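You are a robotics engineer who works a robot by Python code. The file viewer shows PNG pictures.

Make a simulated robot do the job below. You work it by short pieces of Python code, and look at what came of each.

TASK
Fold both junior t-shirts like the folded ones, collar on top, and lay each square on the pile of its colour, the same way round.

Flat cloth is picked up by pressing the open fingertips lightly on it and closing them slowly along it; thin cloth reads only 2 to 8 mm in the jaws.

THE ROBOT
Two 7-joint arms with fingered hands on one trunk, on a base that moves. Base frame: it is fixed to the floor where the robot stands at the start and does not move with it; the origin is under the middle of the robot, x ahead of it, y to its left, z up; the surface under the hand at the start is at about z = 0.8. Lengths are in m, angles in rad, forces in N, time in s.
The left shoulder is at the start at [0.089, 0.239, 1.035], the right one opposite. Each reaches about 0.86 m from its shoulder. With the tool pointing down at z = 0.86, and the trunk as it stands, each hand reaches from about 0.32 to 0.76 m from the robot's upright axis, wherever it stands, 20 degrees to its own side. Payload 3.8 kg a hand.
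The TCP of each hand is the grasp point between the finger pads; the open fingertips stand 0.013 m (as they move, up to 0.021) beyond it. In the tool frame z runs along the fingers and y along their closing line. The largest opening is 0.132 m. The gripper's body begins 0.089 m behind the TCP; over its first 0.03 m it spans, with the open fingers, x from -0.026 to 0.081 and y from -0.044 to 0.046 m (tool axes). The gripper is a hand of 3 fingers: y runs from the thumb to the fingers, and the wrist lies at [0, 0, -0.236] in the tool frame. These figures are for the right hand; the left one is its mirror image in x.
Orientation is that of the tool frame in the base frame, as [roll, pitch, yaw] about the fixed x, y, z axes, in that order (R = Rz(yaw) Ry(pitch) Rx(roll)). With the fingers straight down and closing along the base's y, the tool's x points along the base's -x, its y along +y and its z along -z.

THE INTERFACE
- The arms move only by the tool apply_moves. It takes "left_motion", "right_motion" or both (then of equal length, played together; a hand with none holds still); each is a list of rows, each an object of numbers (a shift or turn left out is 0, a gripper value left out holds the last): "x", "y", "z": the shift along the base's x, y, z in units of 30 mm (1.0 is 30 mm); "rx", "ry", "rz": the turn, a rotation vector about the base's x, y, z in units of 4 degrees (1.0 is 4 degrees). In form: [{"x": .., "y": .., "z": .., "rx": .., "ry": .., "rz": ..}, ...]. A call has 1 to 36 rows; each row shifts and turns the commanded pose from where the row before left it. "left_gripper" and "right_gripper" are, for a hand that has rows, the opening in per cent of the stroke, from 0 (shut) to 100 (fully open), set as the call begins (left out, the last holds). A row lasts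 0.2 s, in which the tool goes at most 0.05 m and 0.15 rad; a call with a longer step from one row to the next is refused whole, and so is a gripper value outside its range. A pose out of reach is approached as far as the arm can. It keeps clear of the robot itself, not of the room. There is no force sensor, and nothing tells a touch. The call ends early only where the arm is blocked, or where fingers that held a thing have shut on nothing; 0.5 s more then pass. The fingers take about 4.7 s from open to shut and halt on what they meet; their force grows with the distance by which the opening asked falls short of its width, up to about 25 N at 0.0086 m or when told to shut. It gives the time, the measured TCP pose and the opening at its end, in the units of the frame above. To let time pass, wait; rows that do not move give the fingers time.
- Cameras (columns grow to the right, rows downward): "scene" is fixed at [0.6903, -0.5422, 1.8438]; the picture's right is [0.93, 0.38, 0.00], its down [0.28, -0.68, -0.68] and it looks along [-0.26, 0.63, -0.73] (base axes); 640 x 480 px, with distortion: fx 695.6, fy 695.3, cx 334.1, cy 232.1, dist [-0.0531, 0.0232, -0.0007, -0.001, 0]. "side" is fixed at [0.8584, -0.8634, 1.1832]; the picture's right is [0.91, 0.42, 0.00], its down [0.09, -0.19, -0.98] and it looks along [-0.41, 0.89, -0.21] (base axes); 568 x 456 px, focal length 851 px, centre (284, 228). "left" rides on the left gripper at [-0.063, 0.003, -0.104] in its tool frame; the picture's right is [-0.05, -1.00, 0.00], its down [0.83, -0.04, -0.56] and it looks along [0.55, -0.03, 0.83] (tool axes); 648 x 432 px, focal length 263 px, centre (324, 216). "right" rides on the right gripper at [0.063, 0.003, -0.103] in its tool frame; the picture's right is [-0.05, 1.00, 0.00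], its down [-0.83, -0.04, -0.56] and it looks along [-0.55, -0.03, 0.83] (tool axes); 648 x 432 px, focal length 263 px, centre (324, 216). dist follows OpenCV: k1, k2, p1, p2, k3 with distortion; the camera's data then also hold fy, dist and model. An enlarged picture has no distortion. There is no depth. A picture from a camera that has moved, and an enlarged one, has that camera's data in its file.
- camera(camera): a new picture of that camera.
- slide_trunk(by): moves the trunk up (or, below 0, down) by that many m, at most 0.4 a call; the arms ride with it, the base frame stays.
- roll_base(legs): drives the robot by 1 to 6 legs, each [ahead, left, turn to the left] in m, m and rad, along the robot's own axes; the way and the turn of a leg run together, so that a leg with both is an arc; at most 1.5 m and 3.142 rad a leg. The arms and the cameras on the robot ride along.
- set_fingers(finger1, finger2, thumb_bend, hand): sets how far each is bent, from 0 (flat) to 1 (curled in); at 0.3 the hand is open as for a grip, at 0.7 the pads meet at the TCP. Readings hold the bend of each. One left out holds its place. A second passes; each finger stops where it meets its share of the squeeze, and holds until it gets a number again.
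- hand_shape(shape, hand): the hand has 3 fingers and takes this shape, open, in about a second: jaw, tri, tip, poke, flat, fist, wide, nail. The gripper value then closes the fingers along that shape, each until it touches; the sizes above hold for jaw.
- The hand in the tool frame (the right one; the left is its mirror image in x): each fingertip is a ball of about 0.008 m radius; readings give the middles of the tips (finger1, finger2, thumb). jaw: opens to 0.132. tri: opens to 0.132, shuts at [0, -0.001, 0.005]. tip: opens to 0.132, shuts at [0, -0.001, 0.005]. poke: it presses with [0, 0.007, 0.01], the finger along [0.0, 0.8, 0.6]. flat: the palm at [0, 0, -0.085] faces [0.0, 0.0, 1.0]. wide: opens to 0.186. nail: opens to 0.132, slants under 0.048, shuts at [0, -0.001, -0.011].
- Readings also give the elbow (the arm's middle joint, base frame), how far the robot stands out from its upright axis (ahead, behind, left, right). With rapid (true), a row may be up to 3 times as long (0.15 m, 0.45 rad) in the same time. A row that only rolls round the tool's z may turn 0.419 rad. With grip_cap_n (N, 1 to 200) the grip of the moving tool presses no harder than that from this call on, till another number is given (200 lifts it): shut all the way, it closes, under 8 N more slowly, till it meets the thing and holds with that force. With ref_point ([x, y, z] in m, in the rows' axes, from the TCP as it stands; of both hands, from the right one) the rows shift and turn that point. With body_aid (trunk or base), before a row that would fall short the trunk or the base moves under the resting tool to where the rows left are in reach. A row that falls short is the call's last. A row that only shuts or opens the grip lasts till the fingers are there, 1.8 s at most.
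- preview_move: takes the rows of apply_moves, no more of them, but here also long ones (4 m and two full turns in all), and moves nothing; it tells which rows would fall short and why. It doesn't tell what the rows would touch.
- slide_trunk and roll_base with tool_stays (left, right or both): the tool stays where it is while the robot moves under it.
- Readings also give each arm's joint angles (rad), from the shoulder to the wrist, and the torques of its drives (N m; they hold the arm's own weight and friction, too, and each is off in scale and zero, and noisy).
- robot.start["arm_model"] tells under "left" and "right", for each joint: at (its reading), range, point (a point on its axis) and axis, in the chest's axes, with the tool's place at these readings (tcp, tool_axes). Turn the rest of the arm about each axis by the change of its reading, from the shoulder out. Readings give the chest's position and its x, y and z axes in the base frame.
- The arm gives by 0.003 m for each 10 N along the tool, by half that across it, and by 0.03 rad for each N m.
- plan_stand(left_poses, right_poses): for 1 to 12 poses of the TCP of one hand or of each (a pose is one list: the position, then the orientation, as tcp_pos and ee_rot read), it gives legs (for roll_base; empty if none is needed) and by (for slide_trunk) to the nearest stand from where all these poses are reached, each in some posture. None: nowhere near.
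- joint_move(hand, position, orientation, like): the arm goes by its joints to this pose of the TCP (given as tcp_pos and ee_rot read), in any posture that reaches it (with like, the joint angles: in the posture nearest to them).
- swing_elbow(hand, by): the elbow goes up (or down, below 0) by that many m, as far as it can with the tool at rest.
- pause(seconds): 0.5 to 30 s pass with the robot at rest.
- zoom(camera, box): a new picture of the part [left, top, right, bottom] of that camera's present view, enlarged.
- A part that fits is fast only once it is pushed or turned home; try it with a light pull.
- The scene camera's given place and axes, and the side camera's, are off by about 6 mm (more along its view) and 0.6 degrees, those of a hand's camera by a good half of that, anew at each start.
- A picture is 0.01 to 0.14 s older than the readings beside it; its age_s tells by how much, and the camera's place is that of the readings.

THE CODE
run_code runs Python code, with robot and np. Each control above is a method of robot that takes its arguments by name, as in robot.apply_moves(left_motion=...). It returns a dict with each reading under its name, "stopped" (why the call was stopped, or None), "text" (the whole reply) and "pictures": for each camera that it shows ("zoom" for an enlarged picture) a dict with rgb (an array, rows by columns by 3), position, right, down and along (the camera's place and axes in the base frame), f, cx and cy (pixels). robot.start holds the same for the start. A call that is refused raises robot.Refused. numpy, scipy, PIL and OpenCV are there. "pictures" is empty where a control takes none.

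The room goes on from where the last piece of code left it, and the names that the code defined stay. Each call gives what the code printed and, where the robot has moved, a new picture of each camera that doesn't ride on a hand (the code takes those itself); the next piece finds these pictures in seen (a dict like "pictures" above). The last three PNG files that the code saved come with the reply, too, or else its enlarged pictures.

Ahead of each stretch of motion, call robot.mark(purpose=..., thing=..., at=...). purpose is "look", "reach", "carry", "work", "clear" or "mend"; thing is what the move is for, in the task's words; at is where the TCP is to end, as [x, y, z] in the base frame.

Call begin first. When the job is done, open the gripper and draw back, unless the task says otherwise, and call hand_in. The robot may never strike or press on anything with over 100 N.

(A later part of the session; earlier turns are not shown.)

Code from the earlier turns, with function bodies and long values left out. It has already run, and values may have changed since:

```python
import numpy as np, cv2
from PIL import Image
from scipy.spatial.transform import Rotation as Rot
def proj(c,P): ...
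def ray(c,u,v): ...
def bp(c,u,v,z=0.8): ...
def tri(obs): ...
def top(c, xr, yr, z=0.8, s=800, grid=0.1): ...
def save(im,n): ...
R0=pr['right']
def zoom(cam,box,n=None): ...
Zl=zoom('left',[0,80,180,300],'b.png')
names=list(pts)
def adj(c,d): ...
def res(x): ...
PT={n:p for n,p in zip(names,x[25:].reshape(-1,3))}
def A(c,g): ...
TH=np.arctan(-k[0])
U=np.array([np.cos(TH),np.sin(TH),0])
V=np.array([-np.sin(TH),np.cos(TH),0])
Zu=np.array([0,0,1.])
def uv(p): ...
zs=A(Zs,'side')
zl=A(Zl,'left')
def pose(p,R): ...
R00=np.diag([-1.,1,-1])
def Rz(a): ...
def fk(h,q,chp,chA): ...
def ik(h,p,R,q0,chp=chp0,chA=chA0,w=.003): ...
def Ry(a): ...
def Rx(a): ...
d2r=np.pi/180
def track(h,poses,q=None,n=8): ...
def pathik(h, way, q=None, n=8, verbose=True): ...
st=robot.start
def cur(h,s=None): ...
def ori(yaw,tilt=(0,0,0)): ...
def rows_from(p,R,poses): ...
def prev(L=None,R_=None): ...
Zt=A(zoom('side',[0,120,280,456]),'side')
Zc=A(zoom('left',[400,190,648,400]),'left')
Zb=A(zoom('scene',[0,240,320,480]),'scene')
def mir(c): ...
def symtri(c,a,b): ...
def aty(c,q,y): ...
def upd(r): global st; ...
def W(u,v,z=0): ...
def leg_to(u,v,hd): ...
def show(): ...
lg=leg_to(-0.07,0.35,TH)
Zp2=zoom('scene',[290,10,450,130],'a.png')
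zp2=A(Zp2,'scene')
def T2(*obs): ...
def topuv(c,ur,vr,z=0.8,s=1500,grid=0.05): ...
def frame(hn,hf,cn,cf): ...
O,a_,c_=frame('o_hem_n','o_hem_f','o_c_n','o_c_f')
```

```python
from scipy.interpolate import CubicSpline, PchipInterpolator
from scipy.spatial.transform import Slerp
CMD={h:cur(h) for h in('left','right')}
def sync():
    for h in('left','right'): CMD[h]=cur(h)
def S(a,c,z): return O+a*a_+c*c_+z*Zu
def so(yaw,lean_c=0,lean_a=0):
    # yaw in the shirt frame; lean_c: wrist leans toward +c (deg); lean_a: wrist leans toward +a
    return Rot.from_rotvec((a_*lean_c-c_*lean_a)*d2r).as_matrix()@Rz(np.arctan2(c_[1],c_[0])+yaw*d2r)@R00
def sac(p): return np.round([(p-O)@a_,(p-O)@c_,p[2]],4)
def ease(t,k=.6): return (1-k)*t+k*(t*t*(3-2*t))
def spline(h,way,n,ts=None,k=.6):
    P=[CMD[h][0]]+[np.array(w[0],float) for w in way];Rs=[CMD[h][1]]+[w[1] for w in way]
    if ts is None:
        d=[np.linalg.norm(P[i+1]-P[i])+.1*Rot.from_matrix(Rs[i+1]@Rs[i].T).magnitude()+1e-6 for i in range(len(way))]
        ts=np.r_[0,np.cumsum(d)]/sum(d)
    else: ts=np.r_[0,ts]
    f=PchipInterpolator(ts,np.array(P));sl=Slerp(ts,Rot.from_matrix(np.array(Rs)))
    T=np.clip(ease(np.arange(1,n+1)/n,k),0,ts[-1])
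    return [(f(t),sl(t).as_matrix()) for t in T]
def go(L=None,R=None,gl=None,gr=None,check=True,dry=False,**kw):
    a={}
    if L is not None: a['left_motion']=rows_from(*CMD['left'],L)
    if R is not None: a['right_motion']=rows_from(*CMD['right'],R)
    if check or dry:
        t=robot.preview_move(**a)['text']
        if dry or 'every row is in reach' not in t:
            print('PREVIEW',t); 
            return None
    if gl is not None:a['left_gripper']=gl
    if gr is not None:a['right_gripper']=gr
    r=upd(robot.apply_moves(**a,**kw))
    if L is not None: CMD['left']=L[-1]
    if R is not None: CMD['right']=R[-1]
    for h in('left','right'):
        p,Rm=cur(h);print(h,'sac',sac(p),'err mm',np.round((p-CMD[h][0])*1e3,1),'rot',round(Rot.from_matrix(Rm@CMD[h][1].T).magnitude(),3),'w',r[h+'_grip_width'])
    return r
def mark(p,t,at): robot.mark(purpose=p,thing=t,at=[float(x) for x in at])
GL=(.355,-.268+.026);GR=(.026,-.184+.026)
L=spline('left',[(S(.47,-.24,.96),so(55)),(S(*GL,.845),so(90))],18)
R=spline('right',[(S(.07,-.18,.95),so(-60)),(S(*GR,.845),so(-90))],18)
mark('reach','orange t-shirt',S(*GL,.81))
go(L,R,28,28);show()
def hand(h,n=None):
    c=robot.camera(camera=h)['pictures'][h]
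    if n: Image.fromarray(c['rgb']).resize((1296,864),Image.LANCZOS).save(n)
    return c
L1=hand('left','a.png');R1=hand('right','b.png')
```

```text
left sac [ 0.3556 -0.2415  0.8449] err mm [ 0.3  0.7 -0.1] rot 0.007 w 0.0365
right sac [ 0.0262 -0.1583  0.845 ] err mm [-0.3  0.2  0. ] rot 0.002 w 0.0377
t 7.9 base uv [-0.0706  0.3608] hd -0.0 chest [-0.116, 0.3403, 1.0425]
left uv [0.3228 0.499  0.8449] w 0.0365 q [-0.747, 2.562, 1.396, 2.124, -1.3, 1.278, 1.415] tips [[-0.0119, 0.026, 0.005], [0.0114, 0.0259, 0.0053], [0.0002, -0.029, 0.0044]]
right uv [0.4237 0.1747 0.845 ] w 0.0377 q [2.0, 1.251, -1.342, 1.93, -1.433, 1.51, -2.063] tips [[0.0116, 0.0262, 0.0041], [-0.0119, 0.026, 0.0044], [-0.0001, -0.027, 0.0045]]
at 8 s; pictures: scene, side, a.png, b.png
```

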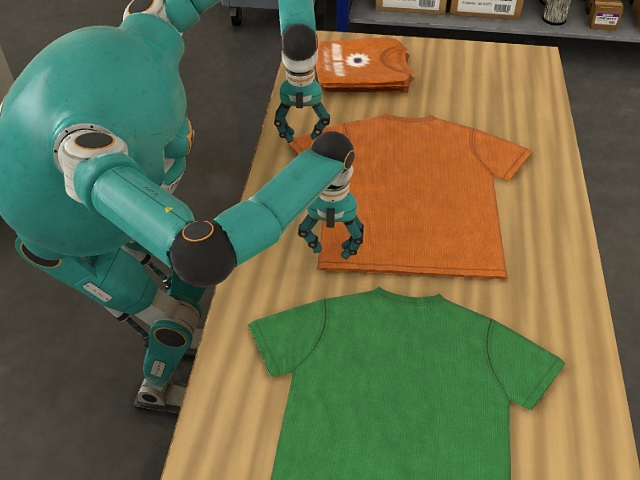

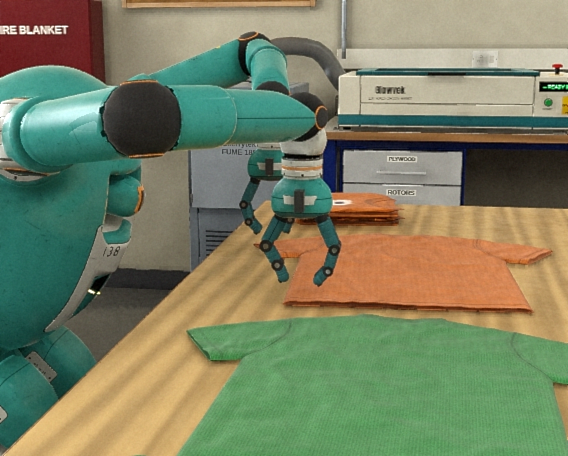

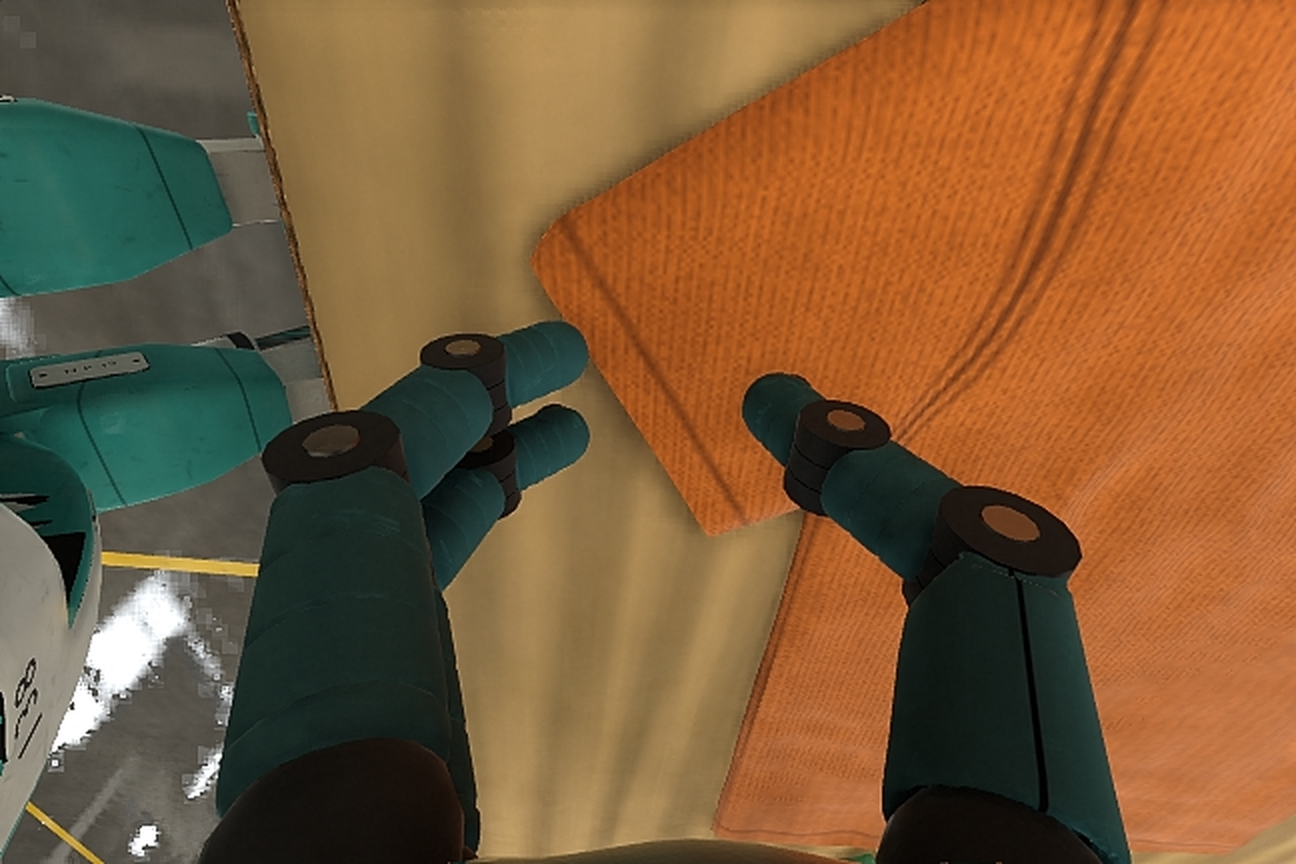

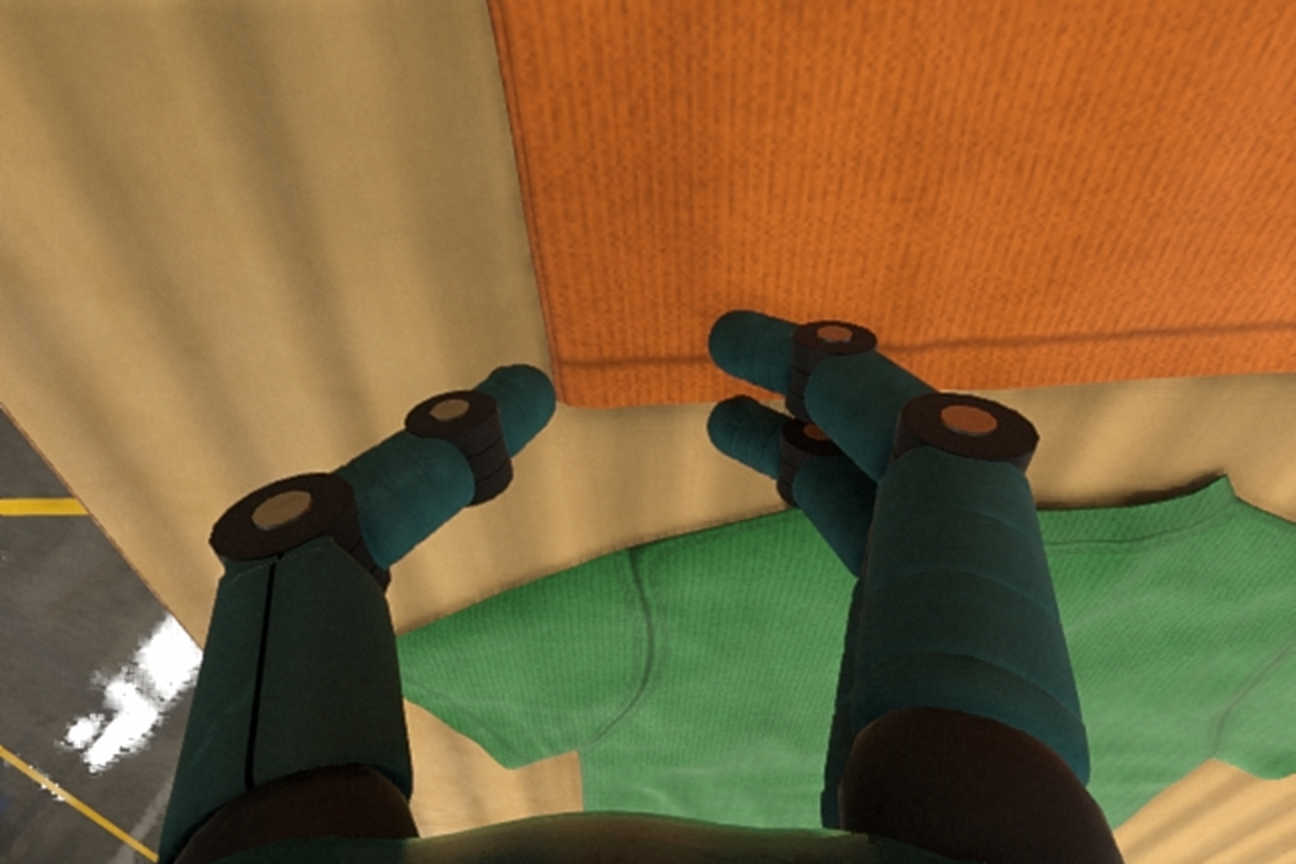

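```python
for n,c,q in [('st',L1,(531,262)),('sb',L1,(707,535)),('ap',L1,(803,510)),('hem',L1,(713,834)),('hem',R1,(558,404)),('g_sh',R1,(631,549)),('g_sb',R1,(511,769)),('g_c',R1,(1226,475))]:
    print(n,sac(bp(c,q[0]/2,q[1]/2,.801)),uv(bp(c,q[0]/2,q[1]/2,.801)))
print('table edge',[uv(bp(c,a/2,b/2,.798)) for c,a,b in[(L1,229,2),(L1,328,405),(R1,2,407),(R1,200,650)]])
print(T2((L1,531,262),(Zl,1050,624)),T2((L1,707,535),(Zl,1227,445)),T2((R1,558,404),(R0,948,238)),T2((R1,511,769),(R0,602,283)),T2((R1,631,549),(R0,852,296)))
L=[(S(.355,-.33,.83),so(90)),(S(.355,-.19,.97),so(90,10)),(S(.355,-.04,.83),so(90,25)),(S(.355,.06,.9),so(90)),(S(.355,.06,.815),so(90))]
go(L,dry=True)
R=[(S(.026,-.25,.83),so(-90)),(S(.026,-.19,.88),so(-90,15)),(S(.026,-.13,.82),so(-90,40))]
go(None,R,dry=True)
```

```text
st [ 0.3756 -0.2748  0.801 ] [0.2884 0.5172 0.801 ]
sb [ 0.2747 -0.2138  0.801 ] [0.3548 0.4198 0.801 ]
ap [ 0.2895 -0.1796  0.801 ] [0.3882 0.4364 0.801 ]
hem [-0.0028 -0.1767  0.801 ] [0.4069 0.1446 0.801 ]
hem [ 0.0042 -0.1875  0.801 ] [0.3958 0.1511 0.801 ]
g_sh [-0.063  -0.1686  0.801 ] [0.4183 0.085  0.801 ]
g_sb [-0.2405 -0.2515  0.801 ] [ 0.3451 -0.0967  0.801 ]
g_c [-0.0373  0.0445  0.801 ] [0.6297 0.1222 0.801 ]
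table edge [array([0.2217, 0.5665, 0.798 ]), array([0.2205, 0.4617, 0.798 ]), array([0.2111, 0.148 , 0.798 ]), array([0.2136, 0.0143, 0.798 ])]
(array([0.2872, 0.5162, 0.8004]), [[-1.9, 1.3], [-1.1, -1.1]]) (array([0.3544, 0.4218, 0.8029]), [[0.2, -0.1], [0.1, 0.1]]) (array([0.3944, 0.1486, 0.7962]), [[-0.7, -0.4], [-0.2, 0.4]]) (array([ 0.346 , -0.0976,  0.8011]), [[0.8, 0.5], [0.0, -0.8]]) (array([0.4175, 0.0791, 0.795 ]), [[-0.7, -0.3], [-0.1, 0.4]])
PREVIEW left hand would fall short: row 2, 3, 4, 5 (row 2: joint 2 at its end (1 is at the shoulder); short by 0.058 m and 0.052 rad; another posture of the arm reaches the last pose; with body_aid the robot looks for a place from which the rows are in reach)
left fingertips at the last pose, as now bent (base frame): [[0.437, 0.665, 0.81], [0.445, 0.642, 0.81], [0.492, 0.67, 0.811]]
PREVIEW every row is in reach
right fingertips at the last pose, as now bent (base frame): [[0.401, 0.306, 0.8], [0.409, 0.283, 0.8], [0.367, 0.282, 0.834]]
at 8 s; pictures: scene, side
```

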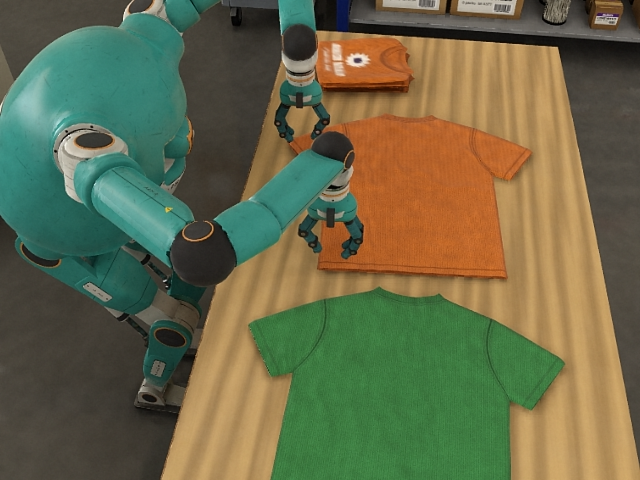

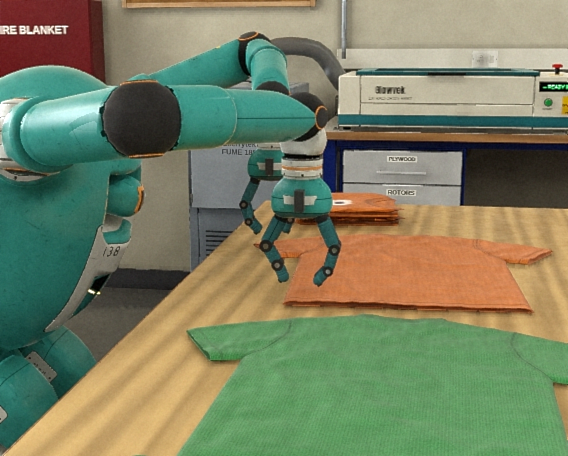

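```python
def chest(): return np.array(st['chest position']),st['chest axes']
ql=np.array(st['left_joint angles'])
pA=S(.355,-.236,.91)
q1,e1=ik('left',pA,so(90),ql,*chest());q2,e2=ik('left',pA,so(90),np.array([2.1,1.3,-1.4,2.1,-1.4,1.5,1.2]),*chest())
print(q1.round(2),e1,q2.round(2),e2,fk('left',q2,*chest())[2][3])
for s in np.linspace(0,1,11):
    p,Rm,ps=fk('left',q1*(1-s)+q2*s,*chest());print(uv(p),uv(ps[3]))
```

```text
[-0.65  2.53  1.48  2.05 -1.15  1.41  1.35] 1.3707297202739684e-05 [ 2.23  1.26 -1.34  2.21 -1.24  1.54  1.5 ] 2.0195716863425387e-05 [0.04344939 0.83167595 1.14636079]
[0.3283 0.4987 0.91  ] [0.2205 0.7756 1.1807]
[0.3516 0.5691 0.938 ] [0.1745 0.803  1.2099]
[0.3589 0.6306 0.9606] [0.1293 0.8327 1.2152]
[0.3563 0.6747 0.9683] [0.0943 0.8614 1.1989]
[0.3524 0.6945 0.9602] [0.077  0.8851 1.1674]
[0.3521 0.6874 0.9431] [0.0812 0.8999 1.1299]
[0.3547 0.6564 0.9257] [0.1062 0.9028 1.097 ]
[0.3552 0.6098 0.9141] [0.1463 0.8922 1.0778]
[0.3496 0.5601 0.909 ] [0.1927 0.8684 1.079 ]
[0.3387 0.5198 0.908 ] [0.2348 0.8333 1.1027]
[0.3283 0.4987 0.91  ] [0.2623 0.7904 1.1464]
at 8 s; pictures: none, as the robot has not moved
```

```python
GL=(.355,-.236)
mark('reach','orange t-shirt',S(*GL,.875))
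go(spline('left',[(S(*GL,.89),so(90))],3))
ps=pose(S(*GL,.875),so(90))
upd(robot.joint_move(hand='left',position=ps[:3],orientation=ps[3:],like=[float(v) for v in q2]));CMD['left']=(S(*GL,.875),so(90));show()
L=[(S(.355,-.236,.81),so(90)),(S(.355,-.33,.83),so(90)),(S(.355,-.19,.97),so(90,10)),(S(.355,-.04,.83),so(90,25)),(S(.355,.06,.9),so(90)),(S(.355,.04,.815),so(90))]
go(L,dry=True)
L2=hand('left','a.png')
```

```text
left sac [ 0.3549 -0.2364  0.8902] err mm [-0.3 -0.2  0.2] rot 0.006 w 0.0365
right sac [ 0.0263 -0.1584  0.845 ] err mm [-0.4  0.2  0. ] rot 0.002 w 0.0377
t 14.9 base uv [-0.0706  0.3608] hd -0.0 chest [-0.1162, 0.3402, 1.0431]
left uv [0.3284 0.4988 0.8749] w 0.0365 q [2.128, 1.243, -1.34, 2.239, -1.339, 1.503, 1.517] tips [[-0.0119, 0.026, 0.005], [0.0114, 0.0259, 0.0053], [0.0002, -0.029, 0.0044]]
right uv [0.4235 0.1747 0.8451] w 0.0377 q [1.993, 1.25, -1.335, 1.93, -1.436, 1.513, -2.065] tips [[0.0116, 0.0262, 0.0041], [-0.0119, 0.026, 0.0044], [-0.0001, -0.027, 0.0045]]
PREVIEW left hand would fall short: row 2 (row 2: joint 4 at its end (1 is at the shoulder); short by 0.02 m and 0.0 rad; another posture of the arm reaches the last pose; with body_aid the robot looks for a place from which the rows are in reach)
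left fingertips at the last pose, as now bent (base frame): [[0.418, 0.659, 0.81], [0.425, 0.636, 0.81], [0.473, 0.664, 0.811]]
at 15 s; pictures: scene, side, a.png
```

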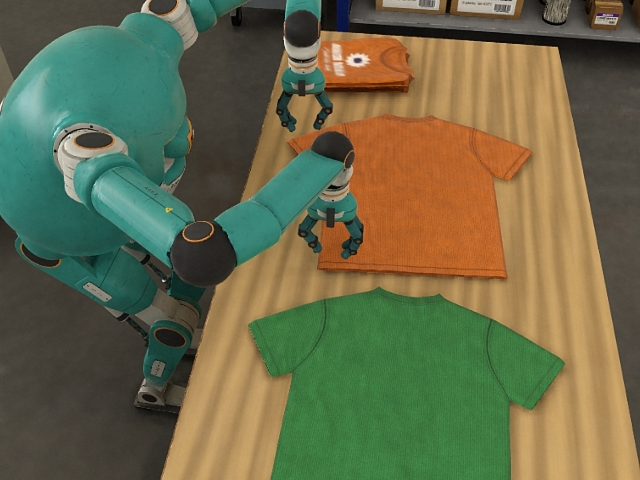

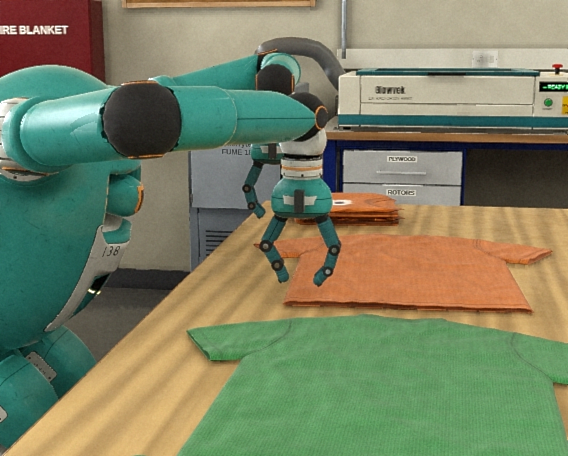

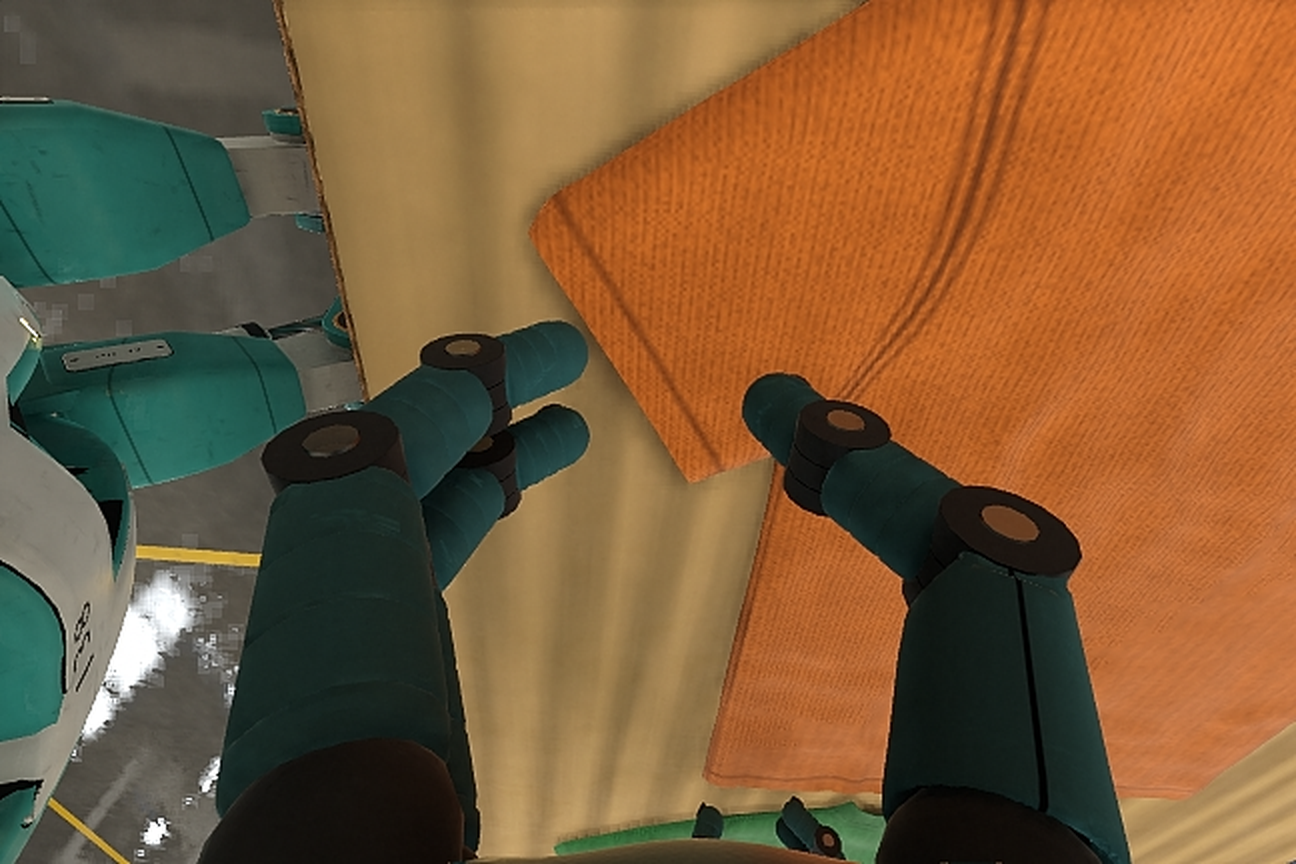

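```python
print(sac(bp(L2,528/2,233/2,.801)),sac(bp(L2,691/2,483/2,.801)))
GL=(.355,-.238);GR=(.030,-.161)
def tq(): print('  tq',st['left_joint torques'],st['right_joint torques']);print('  tips',st['left_fingertips'],st['right_fingertips'])
mark('reach','orange t-shirt',S(*GL,.811))
tq()
go(spline('left',[(S(*GL,.814),so(90))],6,k=1),spline('right',[(S(*GR,.814),so(-90))],6,k=1));tq()
Z=zoom('side',[230,220,370,320],'a.png');hand('left','b.png');hand('right','c.png');
```

```text
[ 0.3751 -0.2757  0.801 ] [ 0.2739 -0.2131  0.801 ]
  tq [11.52, 4.23, 5.3, -1.03, 0.08, -0.11, -0.23] [13.46, 4.46, 6.48, -0.97, -0.05, -0.15, 0.02]
  tips [[-0.0119, 0.026, 0.005], [0.0114, 0.0259, 0.0053], [0.0002, -0.029, 0.0044]] [[0.0116, 0.0262, 0.0041], [-0.0119, 0.026, 0.0044], [-0.0001, -0.027, 0.0045]]
left sac [ 0.3549 -0.2385  0.8146] err mm [-0.4 -0.3  0.6] rot 0.003 w 0.0367
right sac [ 0.0303 -0.1599  0.8171] err mm [1.  0.6 3.1] rot 0.007 w 0.0379
  tq [11.66, 4.54, 4.7, 0.0, 0.17, -0.11, -0.17] [10.97, 3.41, 4.49, -0.13, 0.27, -0.14, -0.02]
  tips [[-0.0119, 0.026, 0.005], [0.0114, 0.0259, 0.0053], [0.0002, -0.029, 0.0044]] [[0.0116, 0.0262, 0.0041], [-0.0119, 0.026, 0.0044], [-0.0001, -0.027, 0.0045]]
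at 17 s; pictures: scene, side, a.png, b.png, c.png
```

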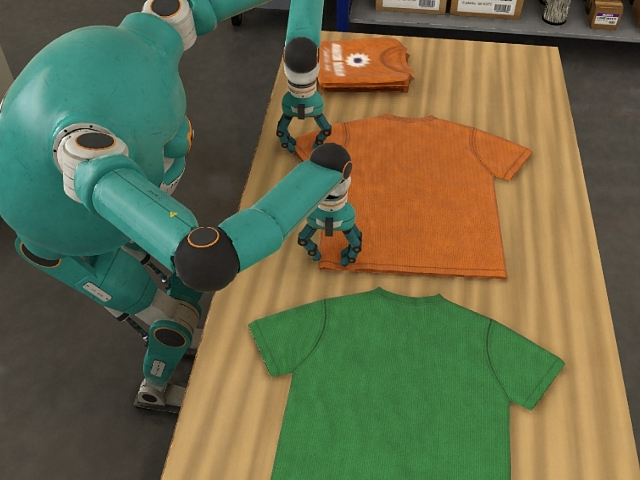

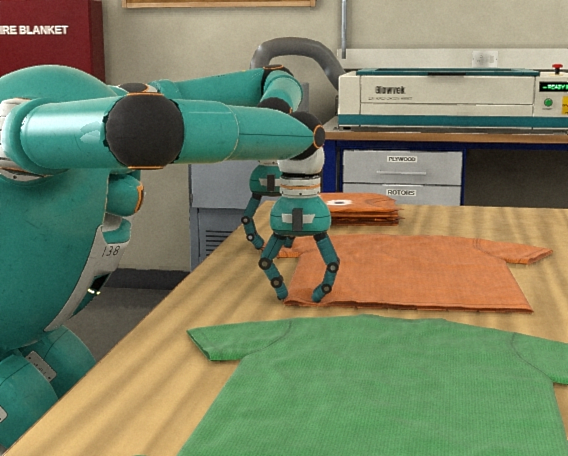

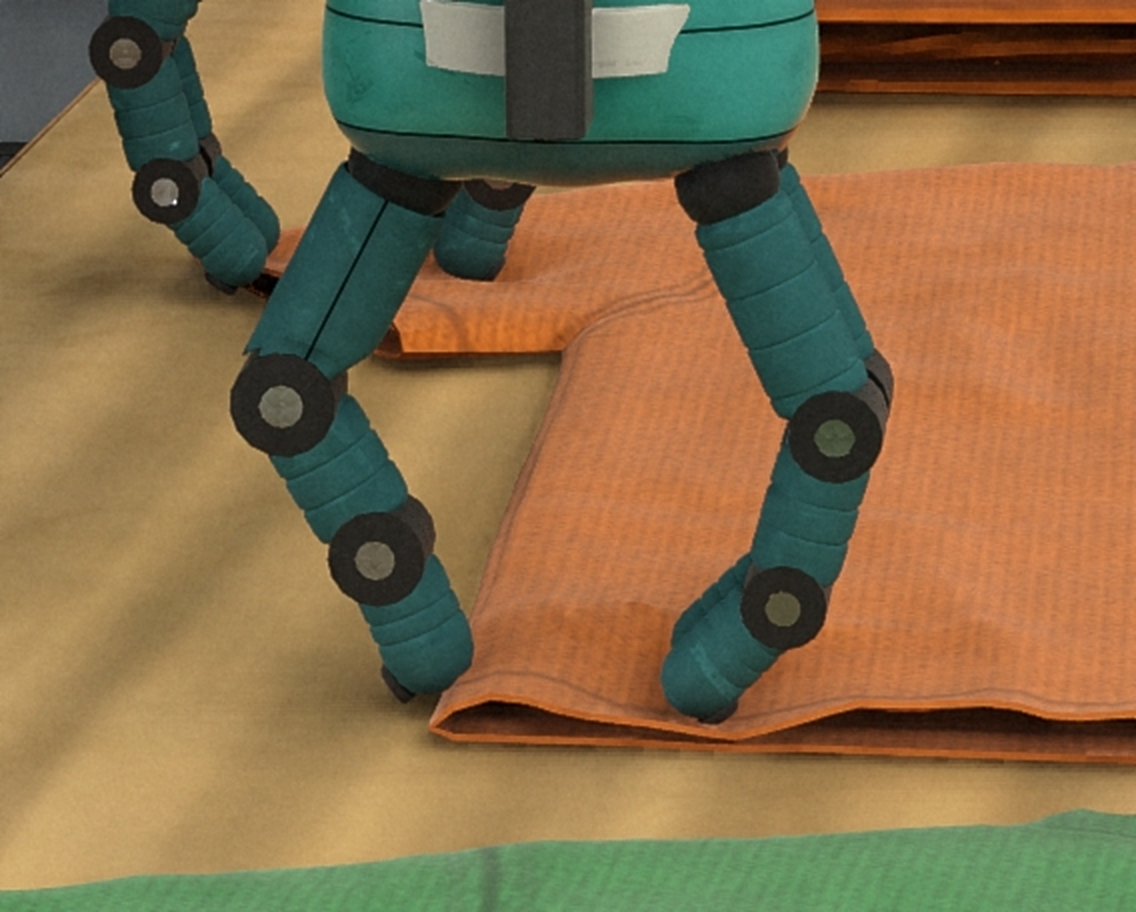

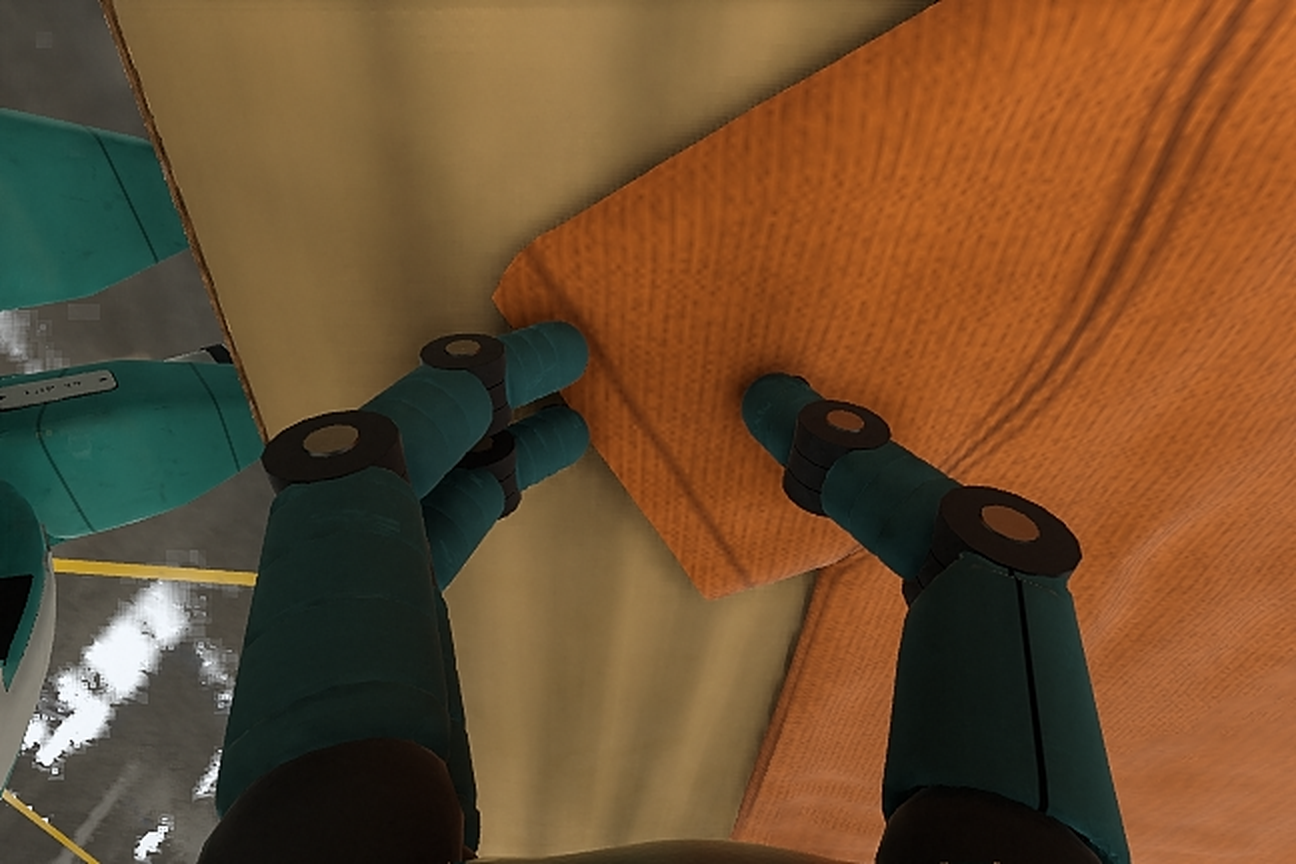

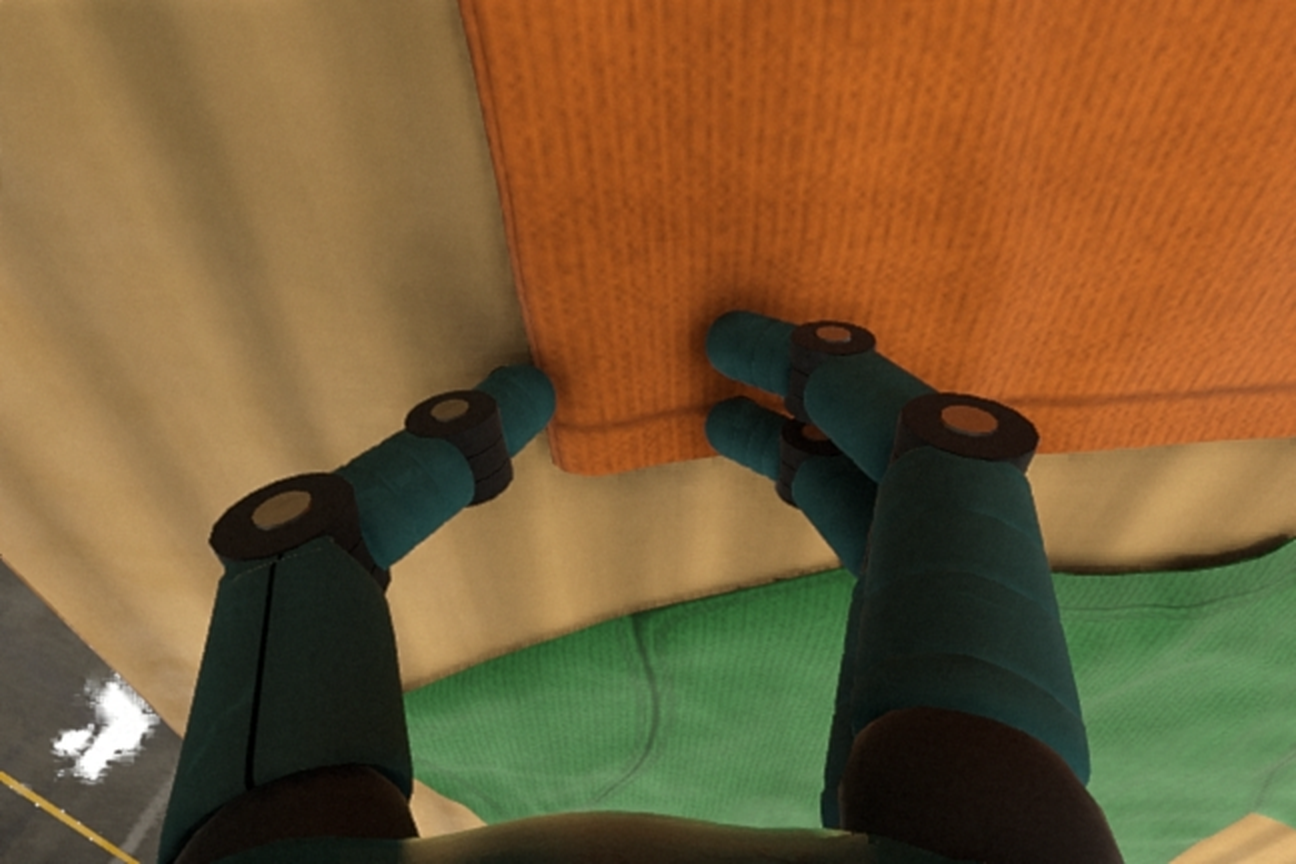

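```python
mark('work','orange t-shirt',S(*GL,.812))
def hold(h,n,dp=(0,0,0),m=None):
    p,R=CMD[h];m=m or n
    return [(p+np.array(dp)*min(1,(i+1)/m),R) for i in range(n)]
go(hold('left',9,(0,0,-.002),1),hold('right',9),0,0);tq()
Z=zoom('side',[230,220,370,320],'a.png');hand('left','b.png');hand('right','c.png');
```

```text
left sac [ 0.3546 -0.2376  0.8149] err mm [ 0.5 -0.3  2.9] rot 0.005 w 0.0
right sac [ 0.0308 -0.16    0.8177] err mm [0.7 1.1 3.7] rot 0.007 w 0.0
  tq [9.36, 3.38, 3.35, -0.17, 0.19, -0.11, -0.21] [9.52, 2.71, 3.23, -0.44, 0.22, 0.16, 0.01]
  tips [[-0.0118, 0.0038, 0.0048], [0.0116, 0.0042, 0.0061], [0.0006, -0.0086, 0.0044]] [[0.0125, 0.0057, 0.0049], [-0.0117, 0.0069, 0.0044], [-0.0006, -0.0063, 0.0046]]
at 19 s; pictures: scene, side, a.png, b.png, c.png
```

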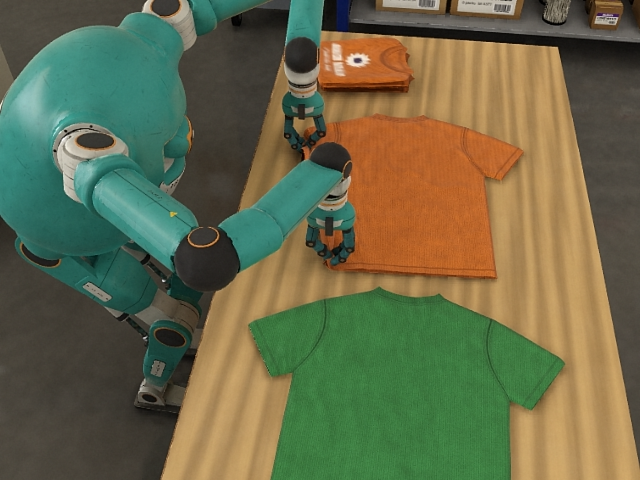

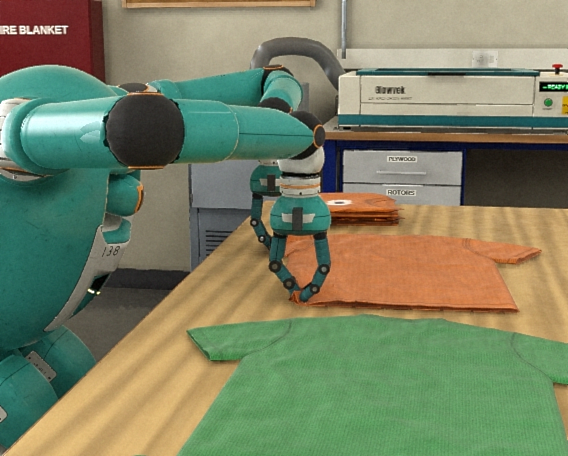

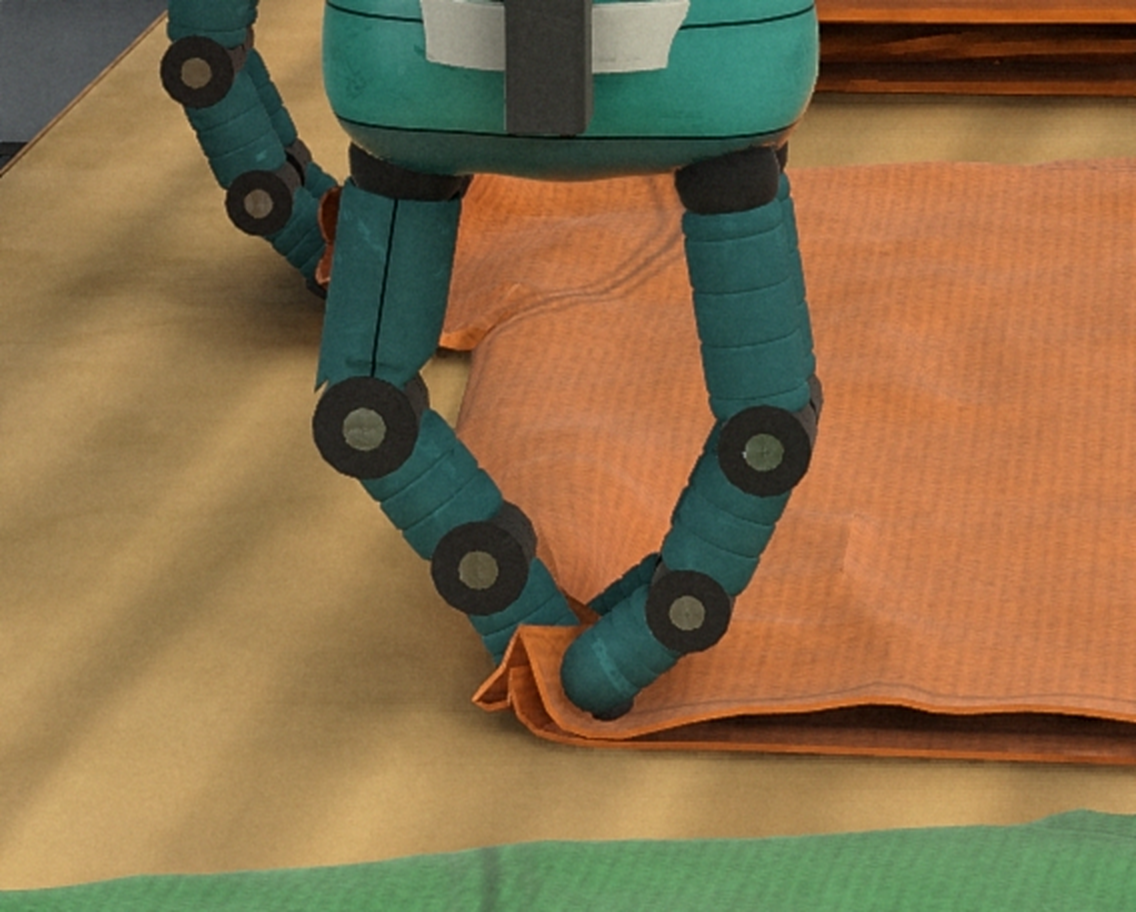

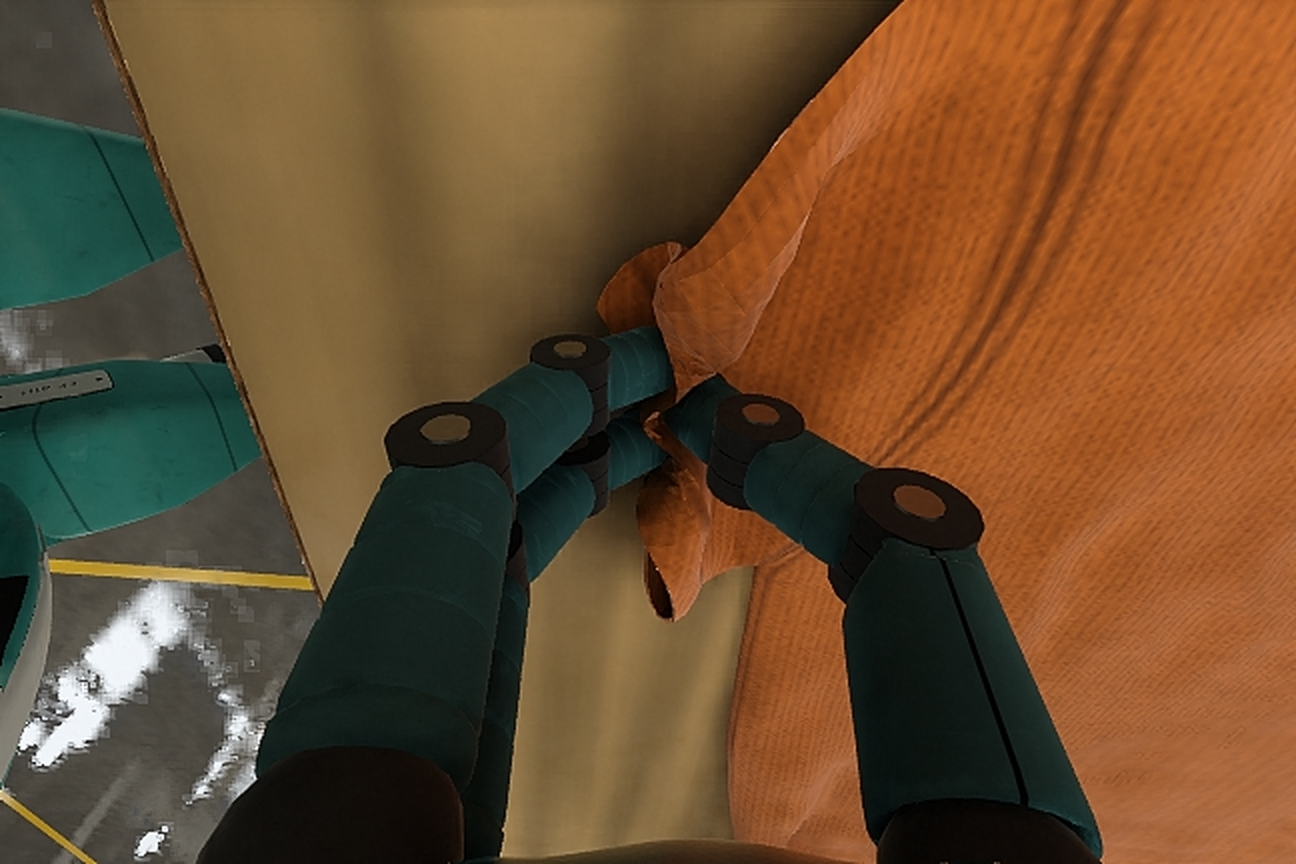

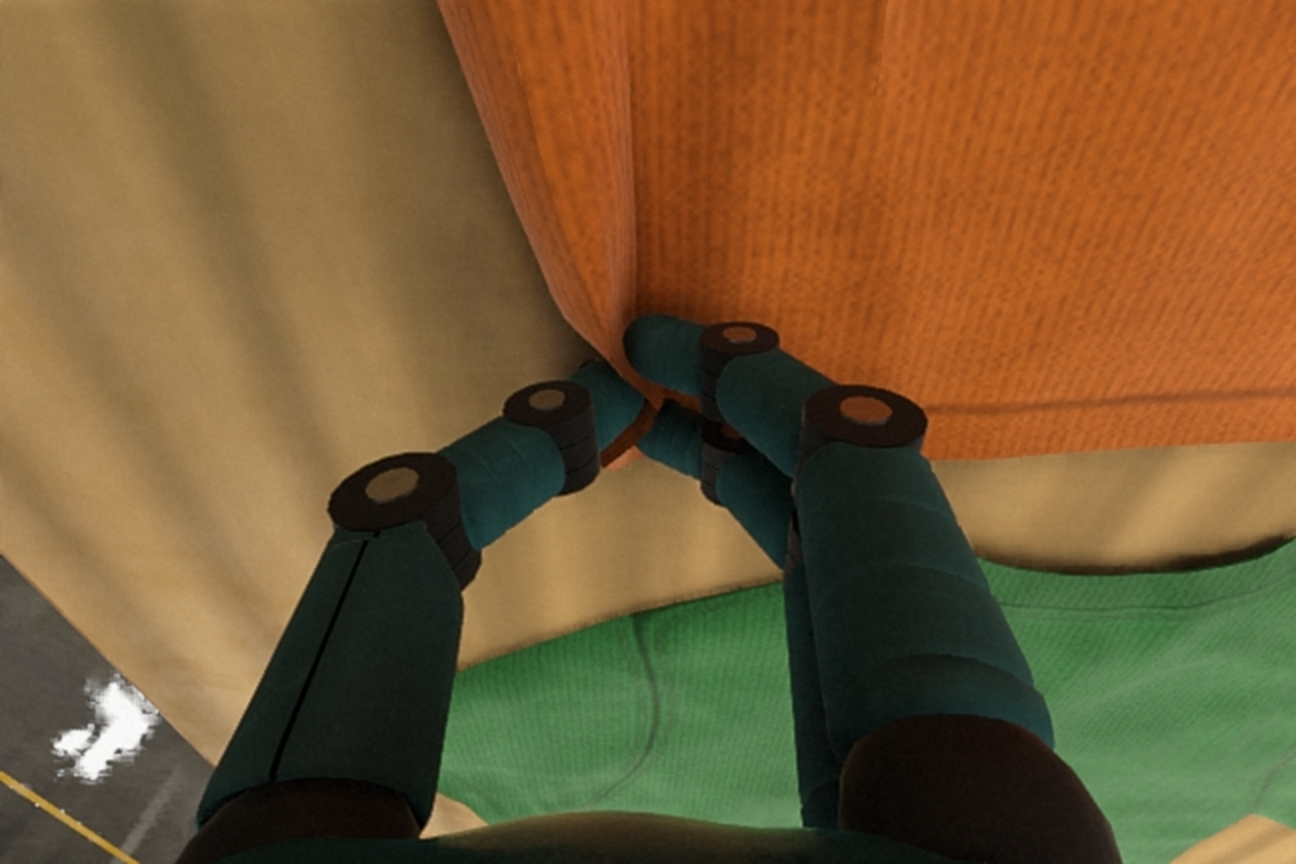

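```python
L=spline('left',[(S(GL[0],GL[1]-.012,.828),so(90,2)),(S(GL[0],GL[1]-.07,.838),so(90,8))],9,ts=[.3,1])
R=spline('right',[(S(GR[0],GR[1]-.012,.828),so(-90,2)),(S(GR[0],GR[1]-.07,.833),so(-90,8))],9,ts=[.3,1])
mark('work','orange t-shirt',L[-1][0])
go(L,R)
def topS(c,ar=(-.08,.58),cr=(-.40,.32),z=.803,s=1500,grid=.05):
    c=dict(c);M=np.array([c_,a_,Zu]);c['position']=M@(c['position']-O)
    for k in('right','down','along'):c[k]=M@c[k]
    return top(c,cr,ar,z,s,grid)
Z=A(zoom('scene',[255,85,545,302]),'scene');save(topS(Z),'a.png')
zoom('side',[200,190,440,350],'b.png');hand('left','c.png');
```

```text
left sac [ 0.3553 -0.309   0.8387] err mm [-1.   0.   0.7] rot 0.004 w 0.0
right sac [ 0.0301 -0.2316  0.833 ] err mm [-0.6 -0.1  0. ] rot 0.004 w 0.0
at 22 s; pictures: scene, side, a.png, b.png, c.png
```

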